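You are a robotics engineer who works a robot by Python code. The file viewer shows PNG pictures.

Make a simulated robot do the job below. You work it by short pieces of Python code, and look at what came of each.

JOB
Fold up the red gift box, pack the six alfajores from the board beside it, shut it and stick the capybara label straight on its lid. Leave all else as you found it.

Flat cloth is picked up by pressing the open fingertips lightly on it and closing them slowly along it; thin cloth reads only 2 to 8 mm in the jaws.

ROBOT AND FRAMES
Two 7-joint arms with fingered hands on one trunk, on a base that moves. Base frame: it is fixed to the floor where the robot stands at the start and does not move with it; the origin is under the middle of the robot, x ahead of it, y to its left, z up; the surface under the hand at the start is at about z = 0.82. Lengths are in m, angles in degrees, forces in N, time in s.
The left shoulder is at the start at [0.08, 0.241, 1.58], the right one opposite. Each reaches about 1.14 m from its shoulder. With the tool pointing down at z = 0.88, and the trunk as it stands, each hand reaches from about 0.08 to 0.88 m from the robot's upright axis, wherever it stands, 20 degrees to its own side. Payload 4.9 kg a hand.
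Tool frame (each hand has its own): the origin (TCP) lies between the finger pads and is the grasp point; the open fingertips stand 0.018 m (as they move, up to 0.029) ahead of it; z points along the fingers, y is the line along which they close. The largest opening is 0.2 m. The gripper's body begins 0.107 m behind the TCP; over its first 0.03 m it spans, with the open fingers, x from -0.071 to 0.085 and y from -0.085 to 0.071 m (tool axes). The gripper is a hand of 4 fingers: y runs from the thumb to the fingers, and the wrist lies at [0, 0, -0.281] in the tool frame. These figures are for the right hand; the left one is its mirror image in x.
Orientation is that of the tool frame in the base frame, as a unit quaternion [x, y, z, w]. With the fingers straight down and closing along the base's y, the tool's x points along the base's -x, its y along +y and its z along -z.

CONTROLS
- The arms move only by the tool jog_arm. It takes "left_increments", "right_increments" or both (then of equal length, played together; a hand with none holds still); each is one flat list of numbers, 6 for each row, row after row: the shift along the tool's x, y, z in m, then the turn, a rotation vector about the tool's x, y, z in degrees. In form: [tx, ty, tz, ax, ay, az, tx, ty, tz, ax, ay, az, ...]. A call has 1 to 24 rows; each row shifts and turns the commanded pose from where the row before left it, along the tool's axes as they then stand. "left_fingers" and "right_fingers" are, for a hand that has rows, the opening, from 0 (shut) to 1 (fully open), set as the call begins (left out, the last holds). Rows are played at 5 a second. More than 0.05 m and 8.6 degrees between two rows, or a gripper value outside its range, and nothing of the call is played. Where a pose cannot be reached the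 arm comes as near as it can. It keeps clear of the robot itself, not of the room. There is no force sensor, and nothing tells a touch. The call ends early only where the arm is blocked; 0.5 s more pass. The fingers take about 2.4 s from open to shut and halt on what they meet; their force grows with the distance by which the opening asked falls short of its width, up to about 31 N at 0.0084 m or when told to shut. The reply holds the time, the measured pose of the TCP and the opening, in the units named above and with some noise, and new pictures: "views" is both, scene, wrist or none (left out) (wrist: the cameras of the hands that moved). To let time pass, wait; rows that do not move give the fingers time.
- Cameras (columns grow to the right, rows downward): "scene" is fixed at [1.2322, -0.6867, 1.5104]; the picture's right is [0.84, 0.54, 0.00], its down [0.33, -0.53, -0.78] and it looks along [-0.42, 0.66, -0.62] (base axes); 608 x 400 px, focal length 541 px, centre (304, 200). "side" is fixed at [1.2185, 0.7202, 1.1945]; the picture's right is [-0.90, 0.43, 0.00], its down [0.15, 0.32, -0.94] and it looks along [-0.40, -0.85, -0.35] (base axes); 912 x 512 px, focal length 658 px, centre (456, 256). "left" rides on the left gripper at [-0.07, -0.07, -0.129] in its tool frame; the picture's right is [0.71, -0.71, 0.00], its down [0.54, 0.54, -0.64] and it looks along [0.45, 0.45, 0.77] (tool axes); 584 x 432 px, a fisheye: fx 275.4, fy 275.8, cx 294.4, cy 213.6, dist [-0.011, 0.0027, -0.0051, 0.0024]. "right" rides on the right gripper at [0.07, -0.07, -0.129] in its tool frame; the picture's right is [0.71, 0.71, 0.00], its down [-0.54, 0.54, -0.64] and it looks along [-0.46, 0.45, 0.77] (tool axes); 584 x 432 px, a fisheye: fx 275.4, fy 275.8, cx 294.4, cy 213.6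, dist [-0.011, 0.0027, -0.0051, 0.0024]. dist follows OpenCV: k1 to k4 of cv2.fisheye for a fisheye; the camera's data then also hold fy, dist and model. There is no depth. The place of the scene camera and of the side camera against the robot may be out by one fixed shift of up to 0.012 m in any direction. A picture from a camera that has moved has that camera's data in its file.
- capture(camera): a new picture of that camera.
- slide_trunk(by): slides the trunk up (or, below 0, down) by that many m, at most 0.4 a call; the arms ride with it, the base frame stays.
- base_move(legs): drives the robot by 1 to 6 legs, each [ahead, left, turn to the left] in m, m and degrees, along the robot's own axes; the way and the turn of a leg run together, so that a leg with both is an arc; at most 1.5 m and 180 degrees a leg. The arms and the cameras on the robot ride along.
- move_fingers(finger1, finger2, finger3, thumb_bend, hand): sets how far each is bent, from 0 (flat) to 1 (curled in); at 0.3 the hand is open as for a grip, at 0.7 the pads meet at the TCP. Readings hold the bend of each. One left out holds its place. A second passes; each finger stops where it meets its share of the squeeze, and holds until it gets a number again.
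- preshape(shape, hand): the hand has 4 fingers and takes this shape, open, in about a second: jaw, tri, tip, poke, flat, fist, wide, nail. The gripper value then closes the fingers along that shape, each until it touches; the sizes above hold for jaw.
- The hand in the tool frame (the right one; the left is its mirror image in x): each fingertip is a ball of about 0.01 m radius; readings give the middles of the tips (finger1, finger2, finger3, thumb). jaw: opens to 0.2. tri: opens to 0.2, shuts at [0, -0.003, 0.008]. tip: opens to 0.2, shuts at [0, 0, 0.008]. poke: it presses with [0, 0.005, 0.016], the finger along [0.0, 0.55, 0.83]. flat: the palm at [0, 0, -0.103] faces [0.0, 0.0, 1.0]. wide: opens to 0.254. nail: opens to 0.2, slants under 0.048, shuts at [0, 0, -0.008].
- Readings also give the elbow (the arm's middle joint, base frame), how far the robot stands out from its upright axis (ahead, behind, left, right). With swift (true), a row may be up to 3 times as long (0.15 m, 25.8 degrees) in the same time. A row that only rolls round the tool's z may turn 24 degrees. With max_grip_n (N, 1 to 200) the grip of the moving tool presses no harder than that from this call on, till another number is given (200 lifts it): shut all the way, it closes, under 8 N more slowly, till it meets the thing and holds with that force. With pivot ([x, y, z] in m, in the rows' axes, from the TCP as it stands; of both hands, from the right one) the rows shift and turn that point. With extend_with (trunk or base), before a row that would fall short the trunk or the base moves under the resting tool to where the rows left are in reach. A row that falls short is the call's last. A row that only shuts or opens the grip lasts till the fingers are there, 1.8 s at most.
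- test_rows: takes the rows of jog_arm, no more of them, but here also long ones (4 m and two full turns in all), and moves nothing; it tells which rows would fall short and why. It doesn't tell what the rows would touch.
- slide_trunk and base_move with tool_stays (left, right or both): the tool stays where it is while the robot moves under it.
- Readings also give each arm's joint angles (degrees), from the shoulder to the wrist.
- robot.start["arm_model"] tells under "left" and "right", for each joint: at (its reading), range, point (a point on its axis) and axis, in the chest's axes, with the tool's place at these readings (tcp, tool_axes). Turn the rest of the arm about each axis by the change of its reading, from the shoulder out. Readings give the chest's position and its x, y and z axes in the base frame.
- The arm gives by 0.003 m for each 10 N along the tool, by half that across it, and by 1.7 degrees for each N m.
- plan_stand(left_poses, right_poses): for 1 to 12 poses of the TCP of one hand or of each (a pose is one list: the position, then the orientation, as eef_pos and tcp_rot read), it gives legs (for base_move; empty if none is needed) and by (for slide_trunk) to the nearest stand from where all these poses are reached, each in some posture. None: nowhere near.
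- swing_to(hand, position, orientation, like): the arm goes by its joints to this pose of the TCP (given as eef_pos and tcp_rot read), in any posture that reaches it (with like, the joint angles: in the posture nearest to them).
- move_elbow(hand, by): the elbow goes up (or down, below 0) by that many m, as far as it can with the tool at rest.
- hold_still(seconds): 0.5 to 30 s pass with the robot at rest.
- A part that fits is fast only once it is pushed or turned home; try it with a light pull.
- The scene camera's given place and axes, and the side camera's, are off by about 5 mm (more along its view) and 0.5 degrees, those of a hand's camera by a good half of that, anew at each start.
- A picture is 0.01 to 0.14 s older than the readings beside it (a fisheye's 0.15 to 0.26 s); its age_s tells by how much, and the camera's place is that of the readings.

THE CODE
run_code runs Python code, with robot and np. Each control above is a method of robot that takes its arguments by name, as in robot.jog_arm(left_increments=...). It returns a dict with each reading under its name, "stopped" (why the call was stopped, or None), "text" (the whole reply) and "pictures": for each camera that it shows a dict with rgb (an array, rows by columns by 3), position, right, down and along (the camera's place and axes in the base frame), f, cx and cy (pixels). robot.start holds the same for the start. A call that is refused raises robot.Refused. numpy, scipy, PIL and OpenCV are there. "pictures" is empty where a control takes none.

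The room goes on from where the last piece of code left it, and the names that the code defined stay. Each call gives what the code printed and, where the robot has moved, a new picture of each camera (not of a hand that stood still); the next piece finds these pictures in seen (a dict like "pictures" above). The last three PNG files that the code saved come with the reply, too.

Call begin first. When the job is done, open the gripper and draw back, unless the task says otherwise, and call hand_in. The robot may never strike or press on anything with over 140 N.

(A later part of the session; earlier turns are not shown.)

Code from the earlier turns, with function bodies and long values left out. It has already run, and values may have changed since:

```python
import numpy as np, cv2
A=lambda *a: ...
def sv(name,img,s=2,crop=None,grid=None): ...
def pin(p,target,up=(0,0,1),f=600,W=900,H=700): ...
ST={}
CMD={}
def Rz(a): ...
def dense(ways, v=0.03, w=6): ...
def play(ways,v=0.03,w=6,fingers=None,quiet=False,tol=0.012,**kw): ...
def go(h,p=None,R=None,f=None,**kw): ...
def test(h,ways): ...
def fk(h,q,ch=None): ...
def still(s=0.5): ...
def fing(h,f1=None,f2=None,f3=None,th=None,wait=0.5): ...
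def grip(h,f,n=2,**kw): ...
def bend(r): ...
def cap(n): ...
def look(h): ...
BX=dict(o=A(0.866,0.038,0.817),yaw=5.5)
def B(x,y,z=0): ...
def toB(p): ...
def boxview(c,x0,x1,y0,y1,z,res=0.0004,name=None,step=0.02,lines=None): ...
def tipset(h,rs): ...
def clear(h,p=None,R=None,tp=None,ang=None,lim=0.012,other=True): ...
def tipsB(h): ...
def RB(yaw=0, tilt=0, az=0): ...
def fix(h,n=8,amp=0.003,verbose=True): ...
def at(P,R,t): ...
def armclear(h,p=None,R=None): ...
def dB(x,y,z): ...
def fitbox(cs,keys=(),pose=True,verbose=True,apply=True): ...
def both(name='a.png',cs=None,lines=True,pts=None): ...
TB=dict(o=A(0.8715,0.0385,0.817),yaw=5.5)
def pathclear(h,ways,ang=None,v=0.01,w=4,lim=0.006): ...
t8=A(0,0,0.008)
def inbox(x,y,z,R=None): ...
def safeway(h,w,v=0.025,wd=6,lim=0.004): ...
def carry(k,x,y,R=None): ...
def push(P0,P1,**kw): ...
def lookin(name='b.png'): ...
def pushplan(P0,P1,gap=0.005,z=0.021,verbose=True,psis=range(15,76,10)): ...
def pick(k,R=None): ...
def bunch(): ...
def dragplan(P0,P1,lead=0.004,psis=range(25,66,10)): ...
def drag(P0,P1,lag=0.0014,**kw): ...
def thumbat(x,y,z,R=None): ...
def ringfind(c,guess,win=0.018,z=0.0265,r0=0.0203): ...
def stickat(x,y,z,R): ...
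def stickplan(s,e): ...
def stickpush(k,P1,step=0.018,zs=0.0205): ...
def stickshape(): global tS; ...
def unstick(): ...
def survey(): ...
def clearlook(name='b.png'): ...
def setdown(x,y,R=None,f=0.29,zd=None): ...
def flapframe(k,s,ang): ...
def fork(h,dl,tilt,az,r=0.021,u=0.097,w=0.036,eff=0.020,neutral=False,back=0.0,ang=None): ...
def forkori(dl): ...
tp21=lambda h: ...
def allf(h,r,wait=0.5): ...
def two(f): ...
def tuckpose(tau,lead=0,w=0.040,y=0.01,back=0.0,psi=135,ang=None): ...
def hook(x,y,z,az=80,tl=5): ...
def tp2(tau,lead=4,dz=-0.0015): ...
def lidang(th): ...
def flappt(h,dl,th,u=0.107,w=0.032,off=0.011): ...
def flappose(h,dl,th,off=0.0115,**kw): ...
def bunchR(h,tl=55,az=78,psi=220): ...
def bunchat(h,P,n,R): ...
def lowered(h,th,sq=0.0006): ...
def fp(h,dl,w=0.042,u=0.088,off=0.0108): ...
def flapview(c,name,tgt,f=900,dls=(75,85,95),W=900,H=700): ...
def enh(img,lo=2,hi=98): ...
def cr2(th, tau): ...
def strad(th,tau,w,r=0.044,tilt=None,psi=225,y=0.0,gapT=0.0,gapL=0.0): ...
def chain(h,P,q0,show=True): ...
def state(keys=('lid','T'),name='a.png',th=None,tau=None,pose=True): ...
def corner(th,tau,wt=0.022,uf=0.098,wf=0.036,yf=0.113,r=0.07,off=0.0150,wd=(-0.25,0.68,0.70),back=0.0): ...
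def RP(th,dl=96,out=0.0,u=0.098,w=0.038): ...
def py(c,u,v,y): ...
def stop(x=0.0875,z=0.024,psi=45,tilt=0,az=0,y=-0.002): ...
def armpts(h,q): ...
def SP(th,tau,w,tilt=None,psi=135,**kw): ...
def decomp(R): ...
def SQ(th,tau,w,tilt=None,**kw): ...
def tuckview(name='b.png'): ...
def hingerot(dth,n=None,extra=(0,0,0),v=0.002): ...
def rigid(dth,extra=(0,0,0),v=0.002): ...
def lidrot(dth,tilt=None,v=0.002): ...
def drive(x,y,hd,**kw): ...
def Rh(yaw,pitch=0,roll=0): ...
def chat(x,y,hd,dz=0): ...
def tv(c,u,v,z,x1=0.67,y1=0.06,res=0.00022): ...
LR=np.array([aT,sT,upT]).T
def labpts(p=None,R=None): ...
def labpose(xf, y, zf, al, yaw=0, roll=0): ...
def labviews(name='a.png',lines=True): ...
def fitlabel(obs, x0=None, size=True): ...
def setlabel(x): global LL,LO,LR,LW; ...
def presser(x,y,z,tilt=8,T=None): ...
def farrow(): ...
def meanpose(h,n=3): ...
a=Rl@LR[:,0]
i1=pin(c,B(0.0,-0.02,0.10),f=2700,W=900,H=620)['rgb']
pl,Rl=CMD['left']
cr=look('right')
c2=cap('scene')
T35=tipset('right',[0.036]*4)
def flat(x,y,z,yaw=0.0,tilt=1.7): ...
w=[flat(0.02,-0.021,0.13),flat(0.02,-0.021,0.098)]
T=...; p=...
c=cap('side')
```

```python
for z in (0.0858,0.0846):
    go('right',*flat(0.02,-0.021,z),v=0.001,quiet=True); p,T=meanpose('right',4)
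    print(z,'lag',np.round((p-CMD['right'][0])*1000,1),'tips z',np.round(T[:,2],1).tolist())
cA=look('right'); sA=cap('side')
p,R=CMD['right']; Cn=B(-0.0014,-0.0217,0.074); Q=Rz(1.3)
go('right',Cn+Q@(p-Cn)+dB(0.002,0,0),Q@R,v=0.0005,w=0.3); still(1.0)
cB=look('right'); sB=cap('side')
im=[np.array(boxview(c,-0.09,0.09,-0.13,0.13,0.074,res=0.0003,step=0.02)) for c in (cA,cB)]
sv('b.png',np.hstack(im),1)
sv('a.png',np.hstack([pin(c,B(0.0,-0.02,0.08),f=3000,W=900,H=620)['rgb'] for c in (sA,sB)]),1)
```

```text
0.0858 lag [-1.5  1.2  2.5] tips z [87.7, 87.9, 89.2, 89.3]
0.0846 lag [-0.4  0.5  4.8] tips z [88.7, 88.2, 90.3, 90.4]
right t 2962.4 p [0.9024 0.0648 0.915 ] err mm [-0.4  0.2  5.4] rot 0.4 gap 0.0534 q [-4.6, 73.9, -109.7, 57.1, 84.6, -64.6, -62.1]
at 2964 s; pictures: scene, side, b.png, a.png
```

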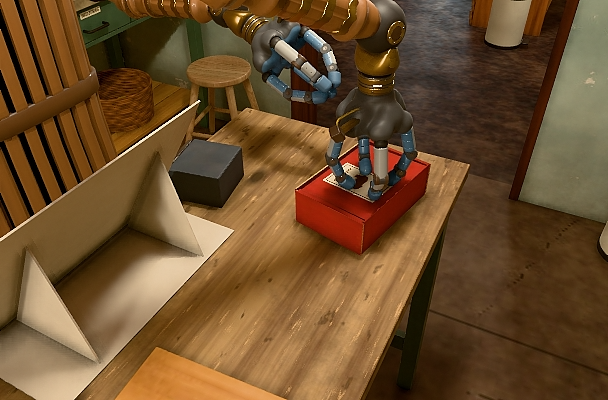

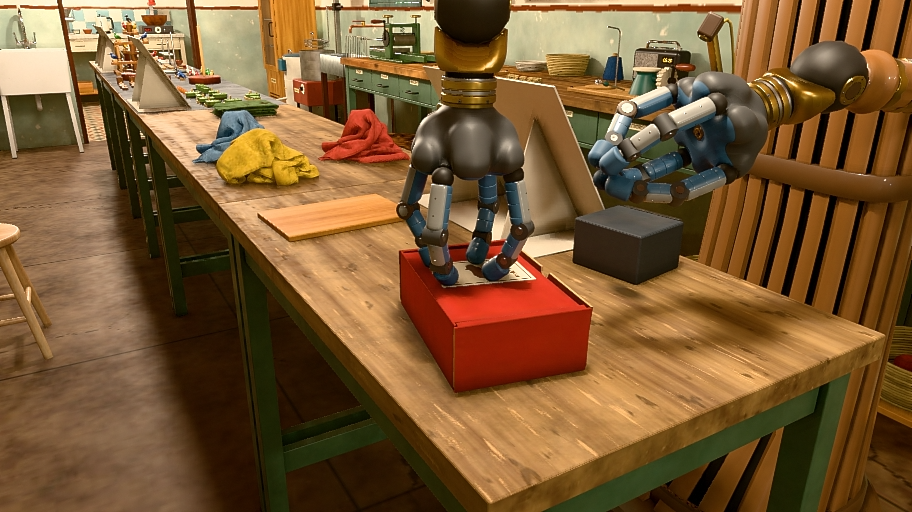

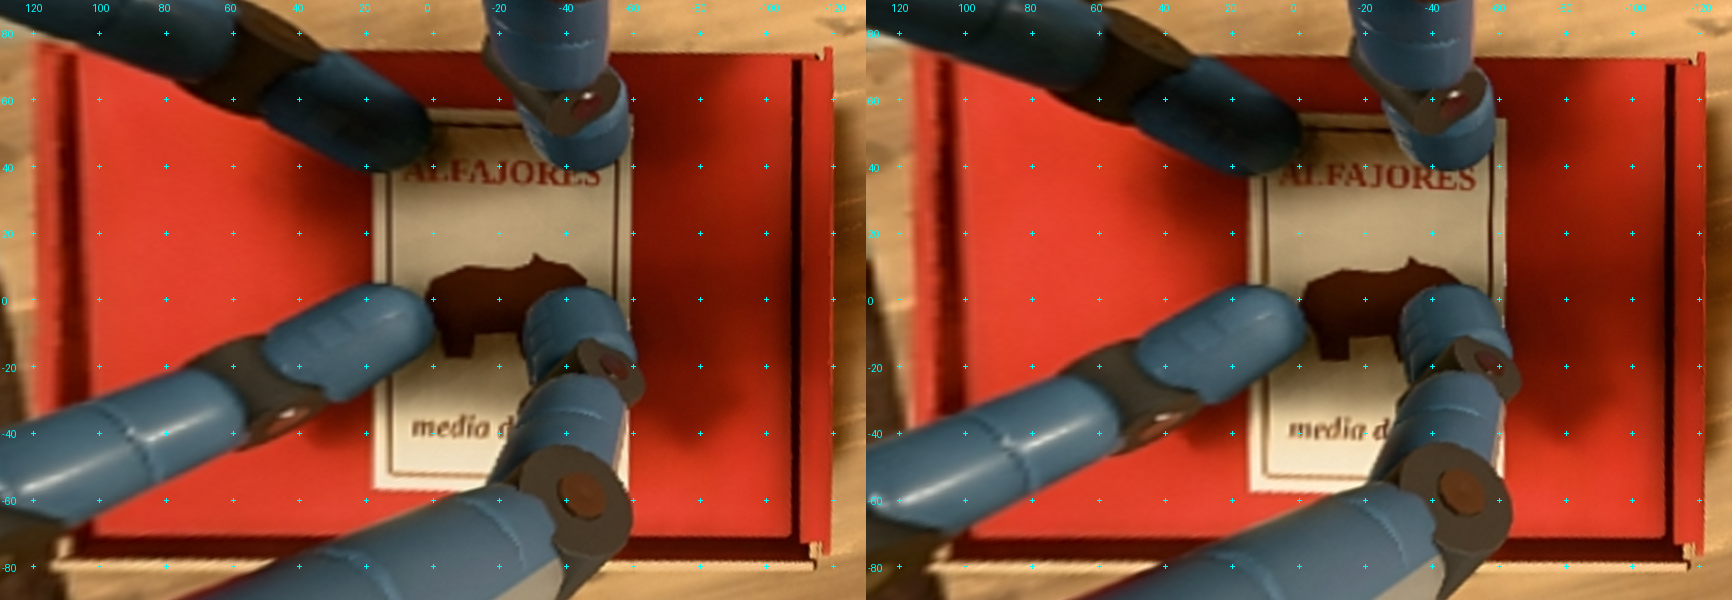

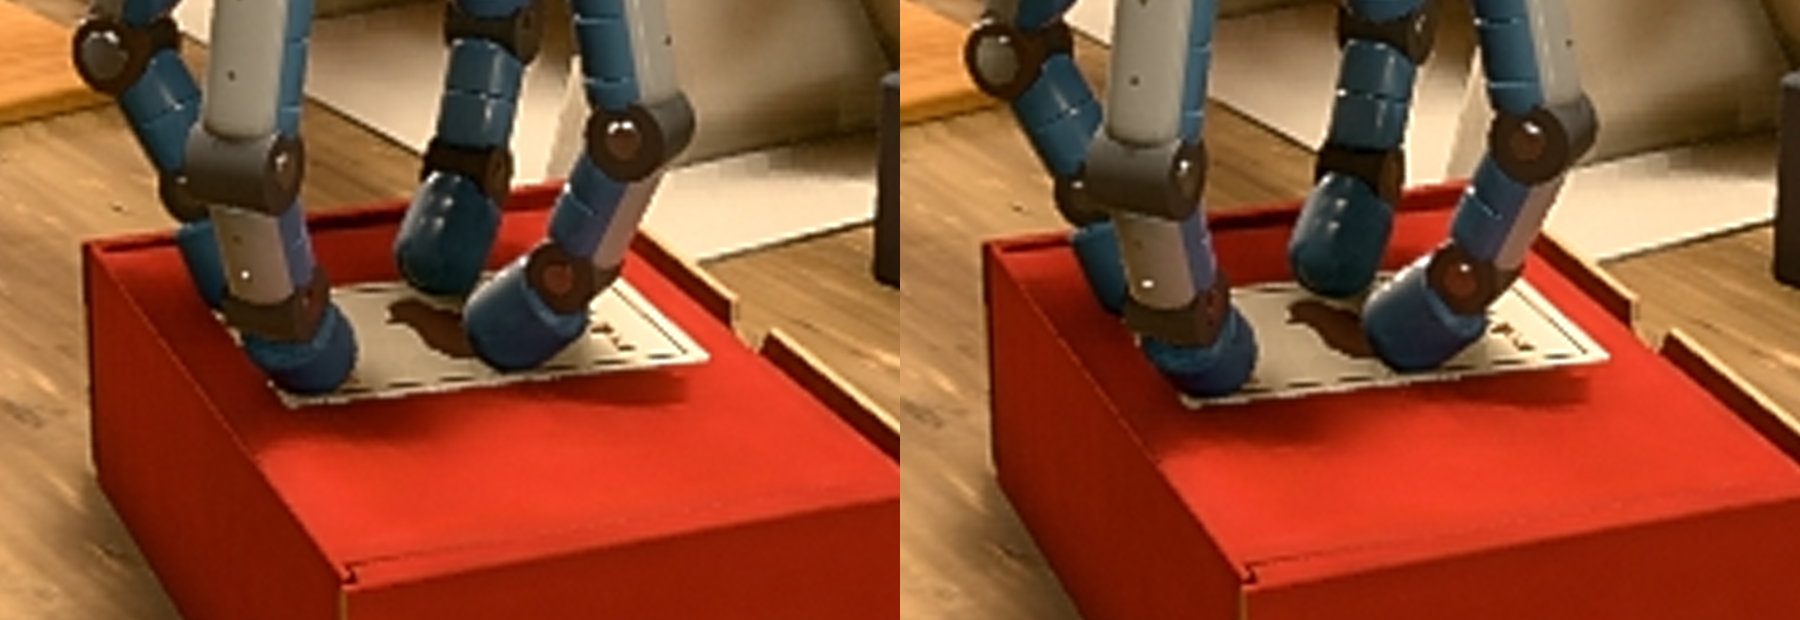

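```python
still(2.0)
go('right',*flat(0.02,-0.021,0.100),v=0.003,quiet=True)
def pressat(x,y=-0.021,hold=3.0,depth=0.0050):
    z0=0.0885+(x-0.02)*0.03
    go('right',*flat(x,y,z0+0.012),v=0.008,quiet=True); go('right',*flat(x,y,z0+0.002),v=0.004,quiet=True)
    go('right',*flat(x,y,z0-depth),v=0.001,quiet=True); p,T=meanpose('right',3); still(hold)
    print(x,'lag',np.round((p-CMD['right'][0])*1000,1),'tips',np.round(T,0).tolist())
    s=cap('side')
    go('right',*flat(x,y,z0+0.012),v=0.002,quiet=True); return pin(s,B(0.0,-0.02,0.08),f=2000,W=600,H=420)['rgb']
print(clear('right',*flat(-0.022,-0.021,0.088),T35))
ims=[pressat(-0.022),pressat(0.0)]
grip('right',0.03,n=1); still(1.0)
ims.append(pressat(-0.001,depth=0.0045))
pressat(-0.036,depth=0.004,hold=2); pressat(0.036,depth=0.004,hold=2)
sv('a.png',np.hstack(ims),1)
```

```text
{'lid': (5.4, 25), 'hand': 30.1}
-0.022 lag [-0.7  0.6  5.8] tips [[-49.0, -45.0, 87.0], [-48.0, 5.0, 87.0], [3.0, 4.0, 88.0], [3.0, -46.0, 89.0]]
0.0 lag [-0.3  0.4  6.8] tips [[-27.0, -45.0, 89.0], [-25.0, 5.0, 89.0], [25.0, 4.0, 90.0], [24.0, -46.0, 90.0]]
-0.001 lag [-1.1  1.   4.4] tips [[-12.0, -30.0, 88.0], [-11.0, -10.0, 88.0], [7.0, -11.0, 88.0], [7.0, -30.0, 88.0]]
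-0.036 lag [-1.8 -0.5  3.4] tips [[-47.0, -31.0, 86.0], [-47.0, -12.0, 86.0], [-29.0, -12.0, 87.0], [-28.0, -31.0, 86.0]]
0.036 lag [ 0.  -1.1  5.7] tips [[27.0, -31.0, 90.0], [27.0, -12.0, 91.0], [45.0, -13.0, 91.0], [45.0, -32.0, 91.0]]
at 3020 s; pictures: scene, right, side, a.png
```

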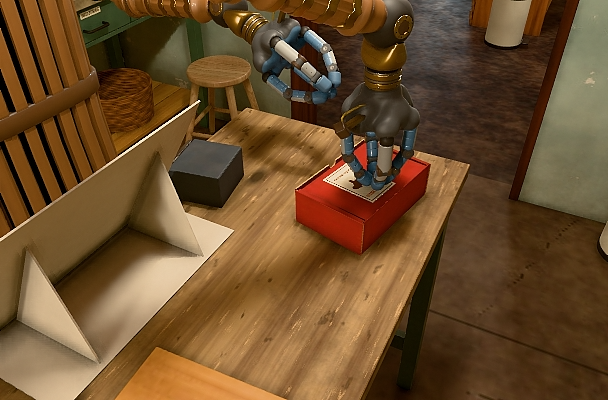

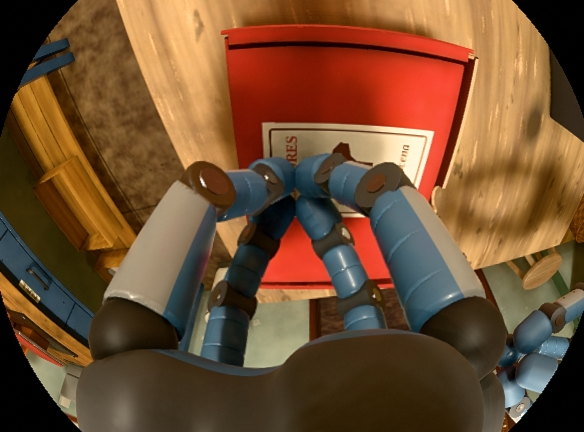

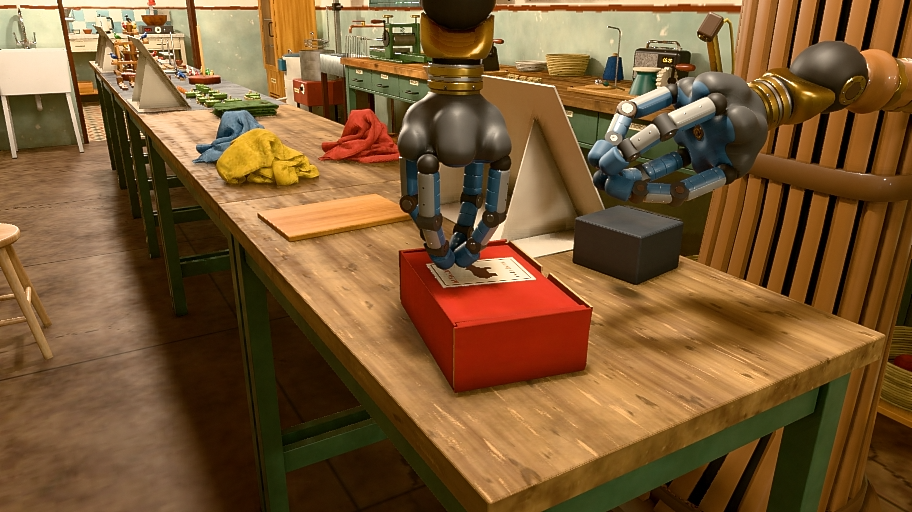

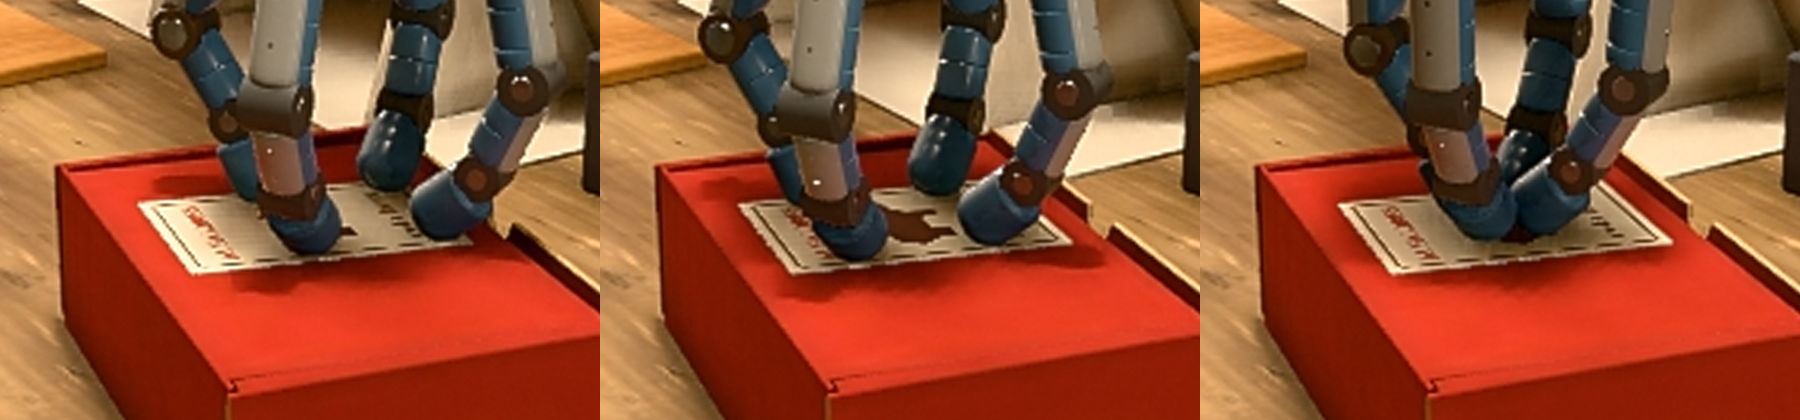

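```python
grip('right',0.2,n=1); still(0.5)
go('right',*flat(0.0,-0.016,0.100),v=0.008,quiet=True); fix('right')
go('right',*flat(0.0,-0.016,0.0900),v=0.003,quiet=True); p0,T=meanpose('right',4); l0=p0-CMD['right'][0]
go('right',*flat(0.0,-0.016,0.0862),v=0.001,quiet=True); p,T=meanpose('right',4); print('lag',np.round(l0*1000,1),np.round((p-CMD['right'][0])*1000,1),np.round(T[:,2],1))
sA=cap('side'); cA=cap('scene')
go('right',*flat(0.0,-0.026,0.0862),v=0.001); still(0.5)
sB=cap('side'); cB=cap('scene')
go('right',*flat(0.0,-0.026,0.10),v=0.003,quiet=True)
go('right',B(0.02,-0.0,0.20),RB(45,0,0),v=0.015,f=1.0); still(1.5)
fitbox([cap('scene'),cap('side')],())
cr=look('right'); boxview(cr,-0.10,0.10,-0.135,0.135,0.075,res=0.0002,name='b.png',step=0.01)
sv('a.png',np.hstack([pin(c,B(0.0,-0.02,0.07),f=2700,W=900,H=720)['rgb'] for c in (cA,cB)]),1)
```

```text
fix right [-2.2 -0.7  0.5] [ 0.09  0.07 -0.02] sd [0.7 0.6 1. ] [0.14 0.08 0.14]
lag [-1.4  0.1  0.4] [ 0.6 -0.2  2. ] [86.9 87.5 88.9 88.5]
right t 3041.0 p [0.8808 0.0623 0.9134] err mm [0.4 0.6 2.2] rot 0.1 gap 0.0396 q [-2.3, 74.7, -111.1, 63.7, 82.7, -64.0, -56.2]
right t 3044.6 p [0.9051 0.0848 1.0197] err mm [ 1.6 -0.4  2.7] rot 0.3 gap 0.1948 q [-3.1, 81.1, -105.6, 63.3, 88.9, -71.8, -59.8]
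fit cost 4217->4184 shift mm [ 0.5 -0.5] o [0.8841 0.087  0.817 ] yaw -6.55 {}
at 3047 s; pictures: scene, right, side, b.png, a.png
```

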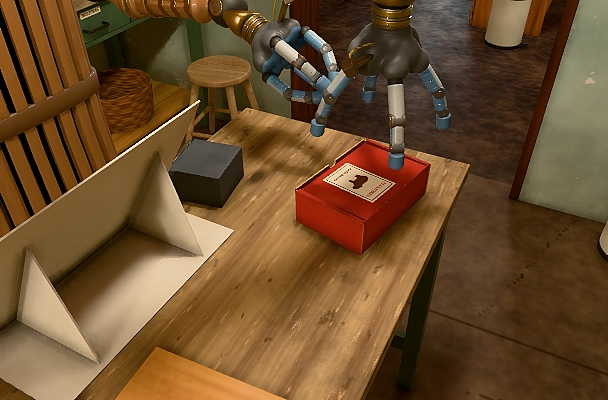

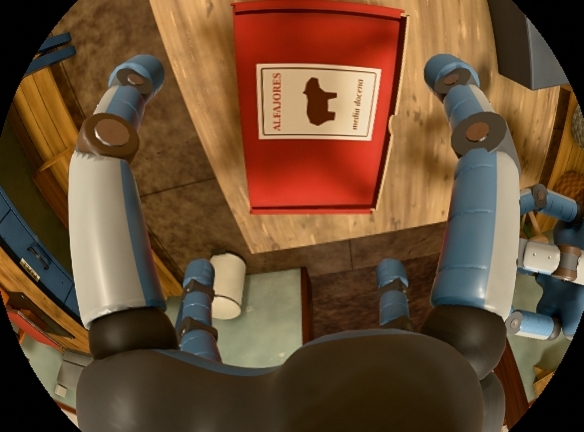

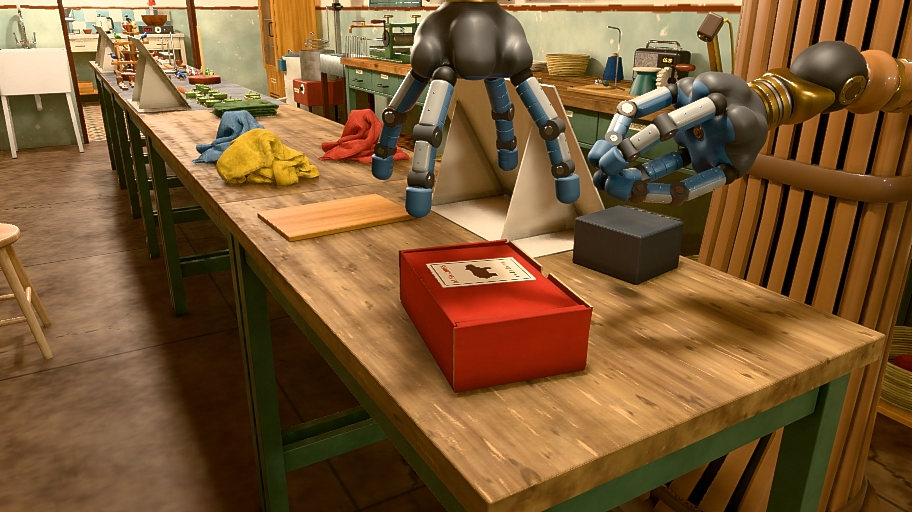

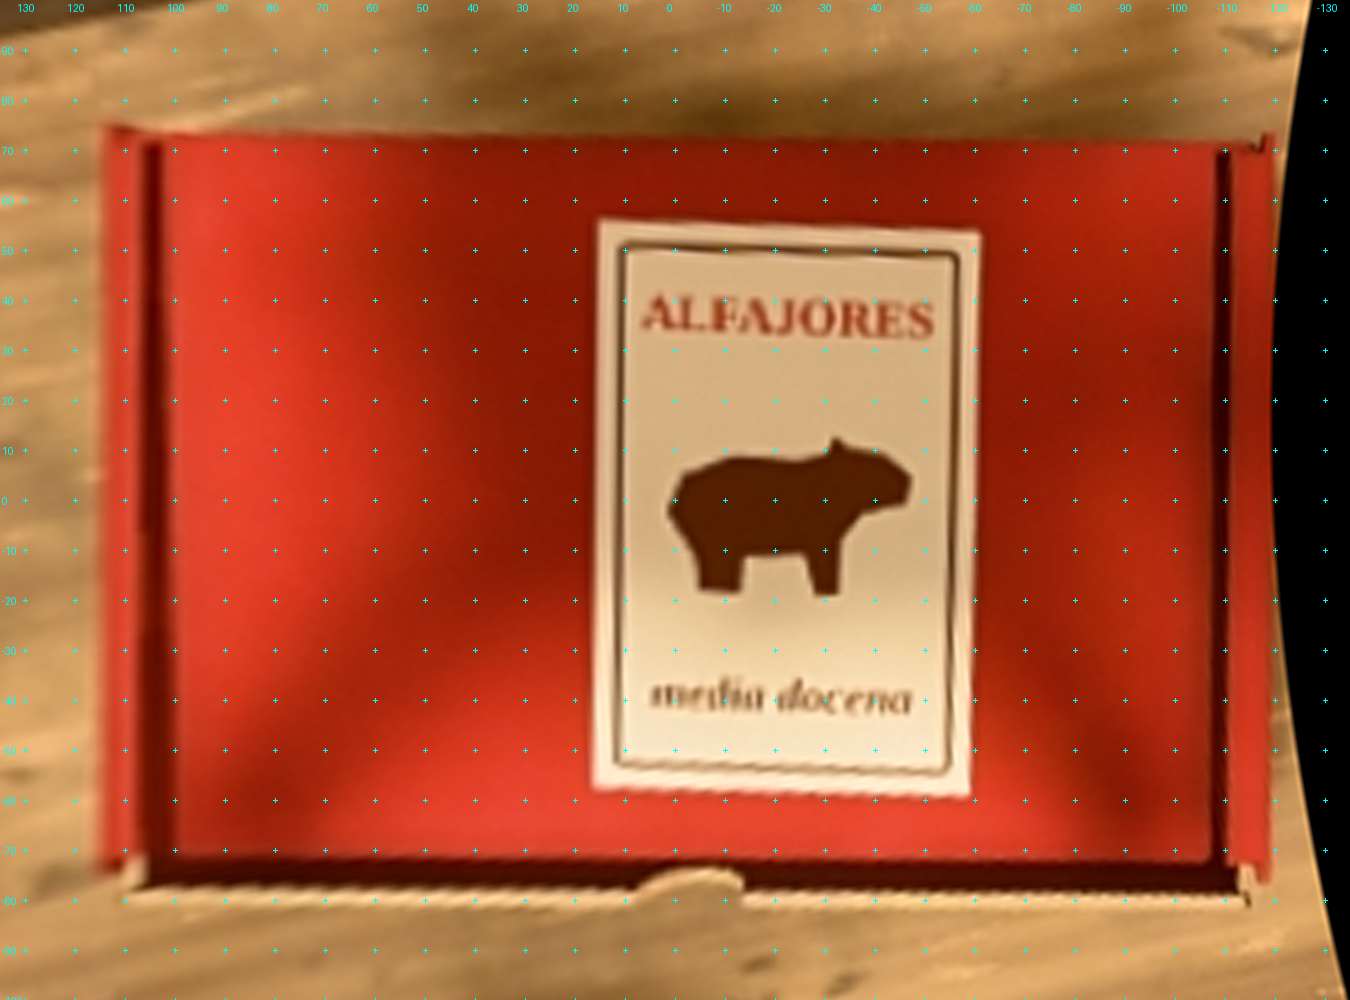

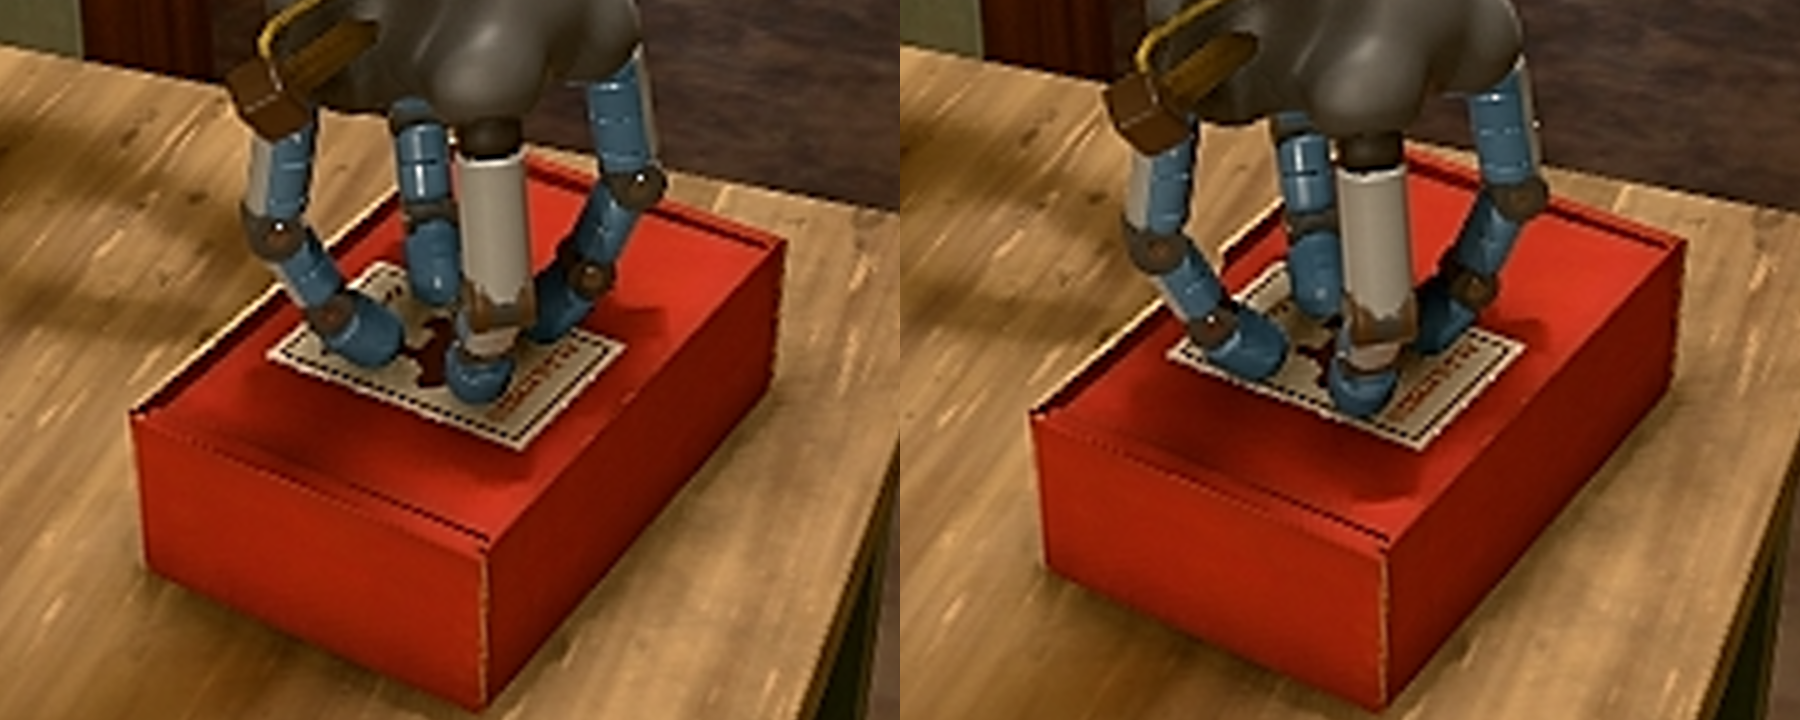

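```python
BX.update(o=A(0.8836,0.0875,0.817),yaw=-6.7)
grip('right',0.24,n=1); still(0.5)
zz=lambda x:0.0885+(x-0.02)*0.03
go('right',*flat(0.0,-0.0205,0.10),v=0.012,quiet=True); fix('right')
go('right',*flat(0.0,-0.0205,zz(0)+0.002),v=0.004,quiet=True); go('right',*flat(0.0,-0.0205,zz(0)-0.0032),v=0.001,quiet=True)
play({'right':[flat(0.025,-0.0205,zz(0.025)-0.0032),flat(-0.027,-0.0205,zz(-0.027)-0.0032)]},v=0.002); still(1.0)
go('right',*flat(-0.027,-0.0205,0.10),v=0.003,quiet=True)
go('right',B(0.0,-0.002,0.16),RB(0,0,0),v=0.015,f=1.0,w=7)
b=bend(0.147); fing('right',b,b,b,b,wait=2.0); print(ST['right_fingertips'],ST['right_bend'])
TW=A(ST['right_fingertips'])
for z in (0.06,0.05,0.04):
    p=at(B(0.0,-0.002,z),RB(0,0,0),A(0,0,TW[:,2].mean())); print(z,clear('right',p,RB(0,0,0),TW,lim=0.02),armclear('right',p,RB(0,0,0)))
print(TB,BX)
```

```text
fix right [1.3 0.5 1.5] [ 0.05 -0.01  0.06] sd [0.9 0.8 0.6] [0.13 0.24 0.13]
right t 3073.1 p [0.8545 0.0712 0.9119] err mm [0.3 0.9 3. ] rot 0.1 gap 0.0489 q [-2.3, 75.2, -112.4, 67.9, 81.5, -63.8, -51.6]
right t 3077.7 p [0.8815 0.0859 0.9769] err mm [-1.9  0.4 -0.1] rot 0.3 gap 0.196 q [-2.9, 77.5, -106.3, 64.9, 84.9, -70.0, -11.7]
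[[0.1326, -0.0008, -0.0054], [0.0001, 0.1332, -0.0048], [-0.1318, -0.0005, -0.0047], [-0.0002, -0.1317, -0.005]] [0.15, 0.15, 0.15, 0.0]
0.06 {'FL': (5.1, 24), 'FR': (6.3, 50), 'KL': (4.9, 25), 'KR': (7.9, 50), 'L': (-8.3, 22), 'R': (-5.2, 48), 'Lr': (-8.3, 22), 'Rr': (-5.2, 48), 'Li': (-2.4, 22), 'Ri': (0.7, 48), 'lid': (3.0, 22), 'DL': (3.0, 22), 'DR': (6.1, 48)} {'q': [-9.0, 69.0, -107.0, 48.0, 84.0, -64.0, -20.0], 'e': np.float64(0.0), 'card': 0.133, 'elbow': [0.68, -0.22, 1.34]}
0.05 {'F': (20.0, 5), 'FL': (-1.0, 22), 'FR': (0.1, 48), 'KL': (0.0, 22), 'KR': (2.0, 48), 'L': (-10.8, 21), 'R': (-8.3, 47), 'Lr': (-10.8, 21), 'Rr': (-8.3, 47), 'Li': (-5.7, 21), 'Ri': (-2.4, 47), 'lid': (-0.1, 21), 'DL': (-0.1, 21), 'DR': (3.0, 47)} {'q': [-10.0, 68.0, -107.0, 46.0, 85.0, -63.0, -21.0], 'e': np.float64(0.0), 'card': 0.125, 'elbow': [0.68, -0.22, 1.33]}
0.04 {'F': (12.1, 5), 'K': (14.8, 31), 'FL': (-4.3, 22), 'FR': (-3.2, 48), 'KL': (-7.1, 22), 'KR': (-4.1, 48), 'L': (-11.3, 21), 'R': (-8.5, 46), 'Lr': (-10.9, 20), 'Rr': (-11.2, 46), 'Li': (-11.1, 20), 'Ri': (-8.5, 46), 'lid': (-5.9, 20), 'DL': (-5.9, 20), 'DR': (-3.0, 46)} {'q': [-11.0, 67.0, -107.0, 44.0, 85.0, -62.0, -22.0], 'e': np.float64(0.0), 'card': 0.118, 'elbow': [0.67, -0.21, 1.33]}
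{'o': array([0.8715, 0.0385, 0.817 ]), 'yaw': 5.5} {'o': array([0.8836, 0.0875, 0.817 ]), 'yaw': -6.7}
at 3081 s; pictures: scene, right, side
```

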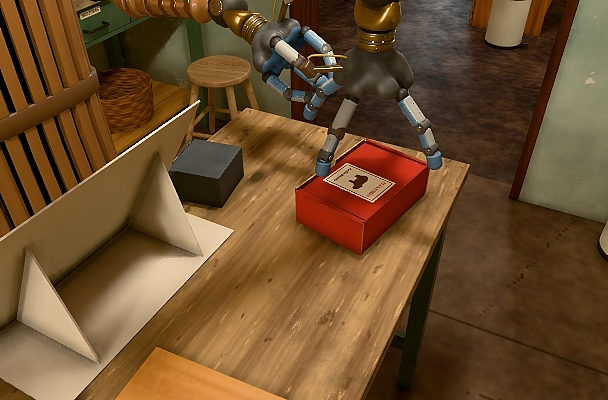

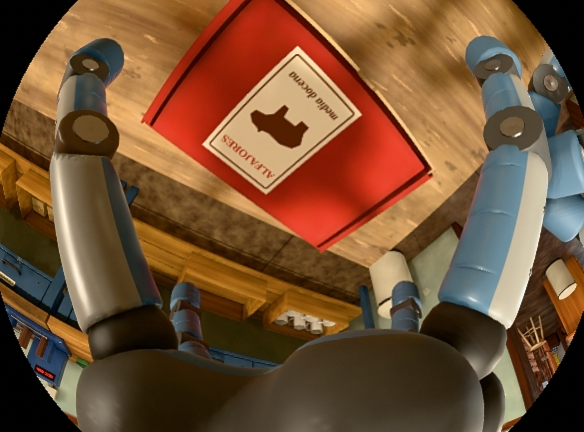

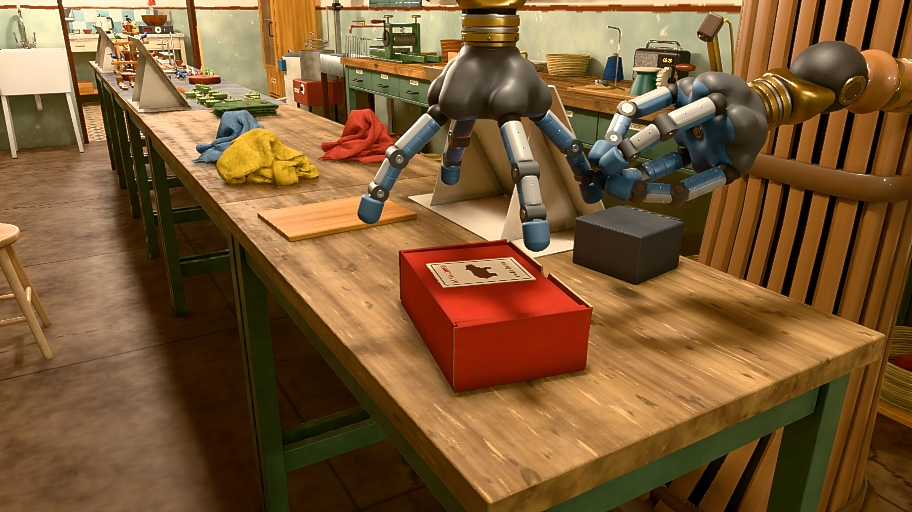

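```python
print(clear('right'))
pl,Rl=CMD['left']; go('left',pl+dB(-0.01,0.10,0.03),v=0.015,quiet=True)
grip('right',0.5,n=1); p,R=CMD['right']
w=[(B(0.02,-0.10,0.30),R),(A(0.80,-0.36,1.22),R)]; r=test('right',w); print([armclear('right',*x)['card'] for x in w])
if 'every row' in r['text']: play({'right':w},v=0.03)
T5=tipset('left',[0.055]*4)
def sidepush(y,yaw=-90,pitch=30,z=0.040,x=0.0):
    R=Rh(BX['yaw']+yaw,pitch); Tw=T5@R.T; i=np.argsort(Tw[:,2])[:2]
    return B(x,y,z)-Tw[i].mean(0),R
for pitch in (15,30):
    w=[(B(-0.03,0.22,0.18),Rh(BX['yaw']-50,pitch)),sidepush(0.17,pitch=pitch,z=0.09),sidepush(0.14,pitch=pitch),sidepush(0.095,pitch=pitch)]
    r=test('left',w); d=dense({'left':w},0.04,6)['left']; qs=chain('left',d,ST['left_joint angles'],False); print(np.round(qs[-1]),np.round(fk('left',qs[-1])[2][3],2),clear('left',*sidepush(0.128,pitch=pitch),T5,lim=0.02),np.round([toB(w[2][0]+w[2][1]@t)*1000 for t in T5]))
```

```text
{'hand': 8.5}
every row is in reach
right fingertips at the last pose, as now bent (base frame): [[0.743, -0.354, 1.212], [0.805, -0.305, 1.212], [0.854, -0.367, 1.212], [0.792, -0.419, 1.212]]
[0.311, 0.36]
right t 3090.3 p [ 0.7996 -0.3625  1.2202] err mm [-0.4 -2.5  0.2] rot 0.1 gap 0.0998 q [58.6, 99.9, -98.2, 118.4, 94.8, -78.0, -23.8]
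left hand would fall short: row 2, 3, 4 (row 2: the arm is stretched; short by 0.021 m and 10.0 degrees; the last pose is in reach with the trunk moved by -0.2 m; with extend_with the robot looks for a place from which the rows are in reach)
left fingertips at the last pose, as now bent (base frame): [[0.905, 0.169, 0.905], [0.906, 0.175, 0.884], [0.884, 0.177, 0.884], [0.882, 0.171, 0.905]]
[-103.  -38.   90.   71.  112.  -76.   29.] [0.37 0.41 1.16] {'FL': (2.2, 38), 'KL': (1.6, 25), 'L': (2.0, 25), 'Li': (8.0, 38), 'DL': (11.3, 25)} [[ 39. 120. 115.]
 [ 39. 140.  40.]
 [-39. 140.  40.]
 [-39. 120. 115.]]
every row is in reach
left fingertips at the last pose, as now bent (base frame): [[0.903, 0.157, 0.9], [0.905, 0.168, 0.881], [0.883, 0.17, 0.881], [0.881, 0.159, 0.9]]
[-103.  -39.   90.   78.   98.  -73.   36.] [0.37 0.41 1.16] {'FL': (2.2, 38), 'KL': (1.6, 25), 'L': (2.0, 25), 'Li': (8.0, 25), 'DL': (11.3, 25)} [[ 39. 101. 107.]
 [ 39. 140.  40.]
 [-39. 140.  40.]
 [-39. 101. 107.]]
at 3090 s; pictures: scene, right, left, side
```

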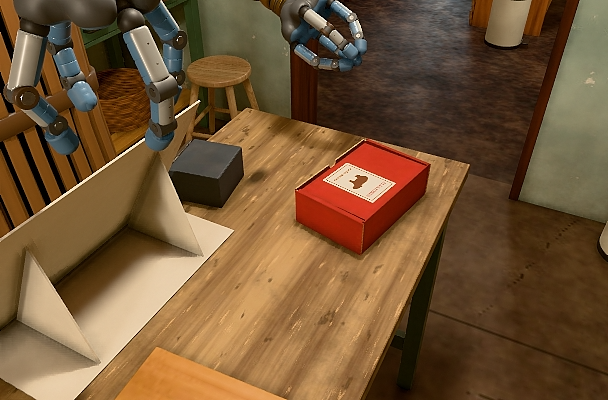

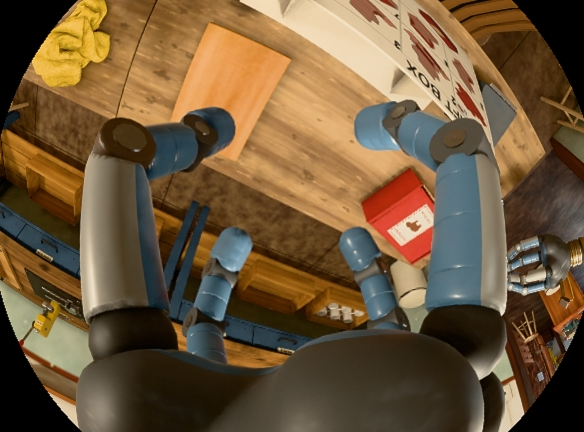

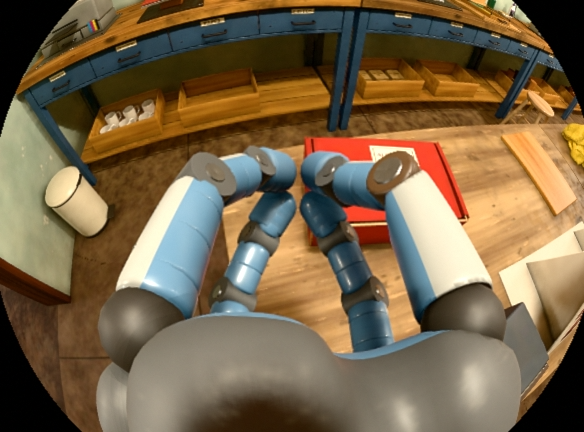

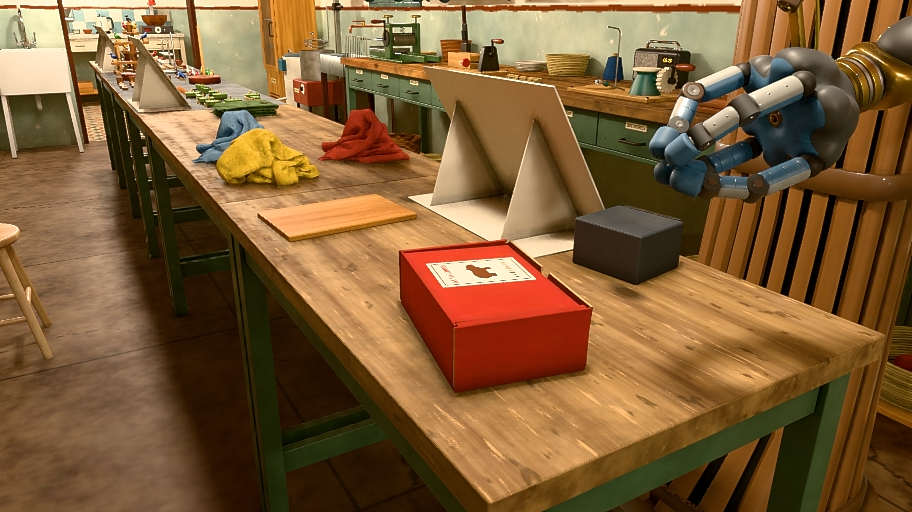

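```python
w=[(B(-0.03,0.22,0.18),Rh(BX['yaw']-50,30)),sidepush(0.17,z=0.09),sidepush(0.14,z=0.045)]
print(pathclear('left',w))
play({'left':w},v=0.02,w=5,fingers={'left':0.45},max_grip_n=200); still(0.5); print(tipsB('left'),clear('left',lim=0.02))
p0,R0_=sidepush(0.127,z=0.045); c0=B(0,0,0.045); ways=[(p0,R0_)]
for t in (0.33,0.66,1.0):
    Q=Rz(7*t); ways.append((c0+A(-0.004,-0.035,0)*t+Q@(p0-c0),Q@R0_))
r=test('left',ways)
if 'every row' in r['text']:
    play({'left':ways},v=0.0015,w=0.5); still(0.5)
    p,R=CMD['left']; play({'left':[(p+A(0,0.02,0.003),R),(p+A(-0.01,0.05,0.08),R)]},v=0.008)
    BX['o']=BX['o']+A(-0.004,-0.035,0); BX['yaw']+=7
    cs=[cap('scene'),cap('side')]; fitbox(cs,()); both('a.png',cs,lines=False)
```

```text
{'L': (-0.3, 31, 32), 'Lr': (0.4, 31, 32), 'FL': (2.6, 31, 32), 'KL': (2.1, 31, 32), 'Li': (1.9, 31, 32)}
left t 3096.8 p [0.8998 0.2139 0.898 ] err mm [ 1.3 -0.2 -1.7] rot 0.4 gap 0.0896 q [22.1, 45.6, 11.8, 23.5, 39.2, -106.2, 8.0]
[[ 40.5188 101.7199 109.4077]
 [ 39.4311 139.5493  43.154 ]
 [-38.1409 140.5678  42.8769]
 [-36.1285 101.742  110.2673]] {'FL': (14.7, 38), 'KL': (13.2, 25), 'L': (13.5, 25), 'Li': (19.5, 25)}
every row is in reach
left fingertips at the last pose, as now bent (base frame): [[0.918, 0.142, 0.929], [0.918, 0.18, 0.862], [0.841, 0.18, 0.862], [0.841, 0.142, 0.928]]
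left t 3106.2 p [0.8799 0.1689 0.8977] err mm [ 0.9  1.9 -2. ] rot 0.3 gap 0.0895 q [14.3, 29.3, 17.2, 53.8, 45.8, -109.8, 22.2]
left t 3109.9 p [0.872  0.2201 0.9808] err mm [3.  3.1 1.1] rot 0.3 gap 0.0895 q [26.7, 29.1, 1.4, 64.3, 57.5, -115.9, 32.6]
fit cost 4828->4353 shift mm [ 1.5 -2. ] o [0.8811 0.0505 0.817 ] yaw 0.30 {}
at 3110 s; pictures: scene, left, side, a.png
```

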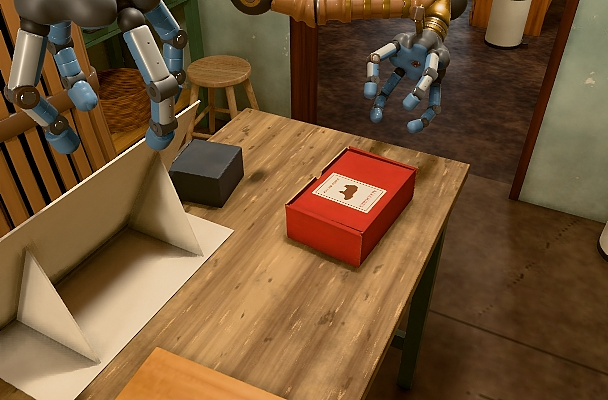

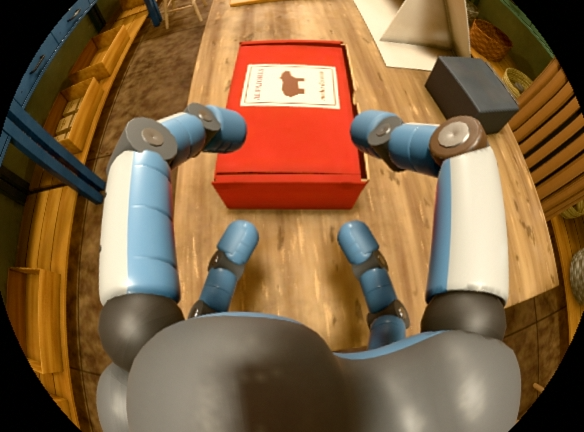

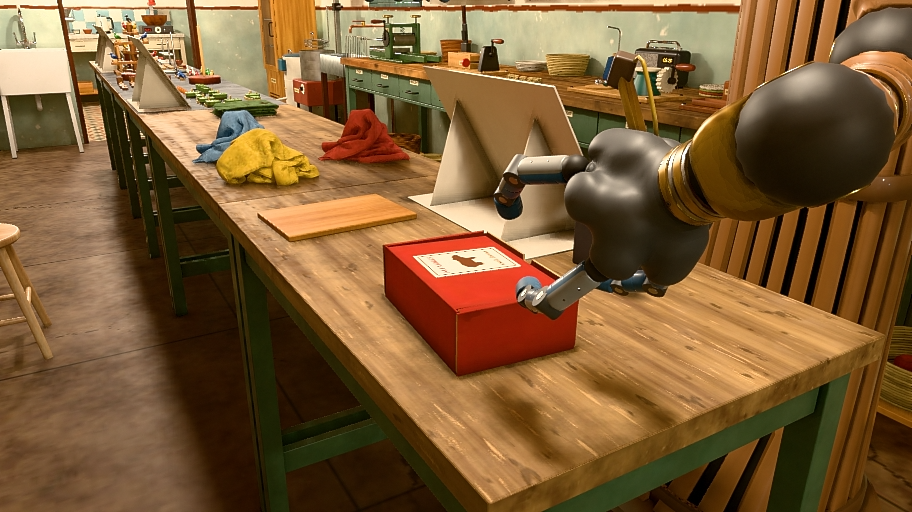

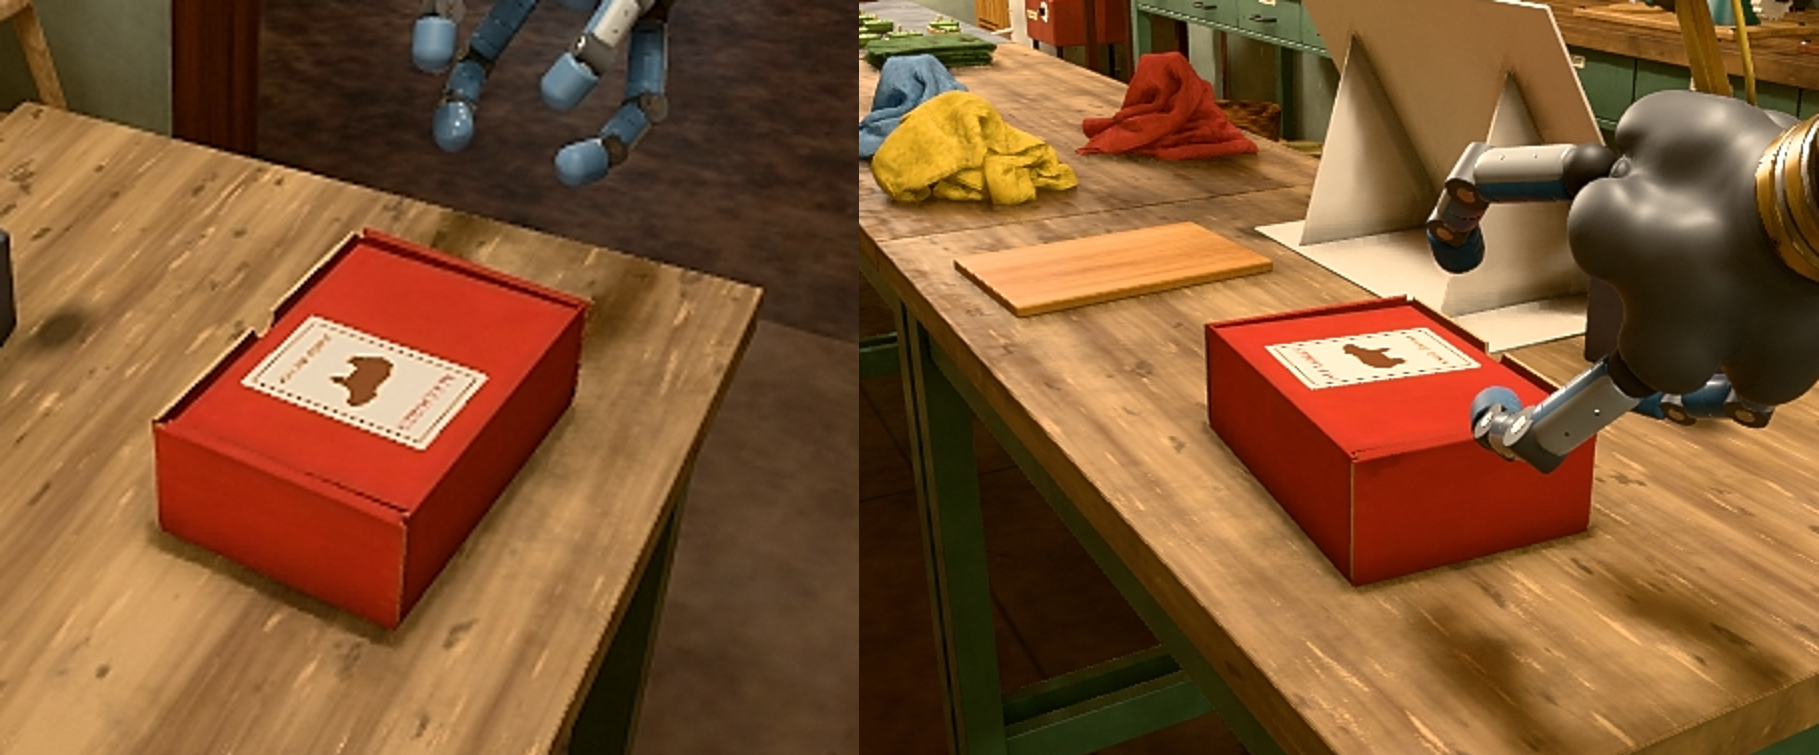

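```python
w=[(A(0.86,0.25,1.00),Rh(-60,28)),(A(0.80,0.30,1.12),Rh(-5,20))]
r=test('left',w)
play({'left':w},v=0.02,w=5,fingers={'left':0.9})
p,R=CMD['right']; play({'right':[(A(0.80,-0.36,1.26),R)]},v=0.02,fingers={'right':0.9})
drive(0.05,-0.10,0)
still(15.0)
cs=[cap('scene'),cap('side')]
S0=robot.start['pictures']; print(S0.keys())
for nm,c,fn in (('scene',cs[0],'a.png'),('side',cs[1],'b.png')):
    if nm in S0: sv(fn,np.hstack([S0[nm]['rgb'],c['rgb']]),1.5 if nm=='scene' else 1)
sv('c.png',np.hstack([pin(c,B(0.0,0,0.05),f=f,W=900,H=720)['rgb'] for c,f in zip(cs,(2700,2300))]),1)
print(clear('left'), clear('right'))
```

```text
every row is in reach
left fingertips at the last pose, as now bent (base frame): [[0.824, 0.338, 1.154], [0.798, 0.34, 1.081], [0.791, 0.263, 1.081], [0.817, 0.261, 1.153]]
left t 3114.7 p [0.8001 0.2988 1.1207] err mm [ 0.1 -1.2  0.7] rot 0.1 gap 0.1789 q [27.8, -14.8, 5.1, 131.4, 43.8, -59.2, 95.3]
right t 3115.7 p [ 0.7994 -0.3617  1.261 ] err mm [-0.6 -1.7  1. ] rot 0.3 gap 0.1654 q [59.4, 102.7, -94.1, 118.4, 99.1, -80.2, -24.6]
None [0.0484, -0.0987, -0.6] [0.658 0.284 1.12 ] [ 0.643 -0.377  1.261]
dict_keys(['scene', 'right', 'left', 'side'])
{} {}
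at 3134 s; pictures: scene, right, left, side, a.png, b.png, c.png
```

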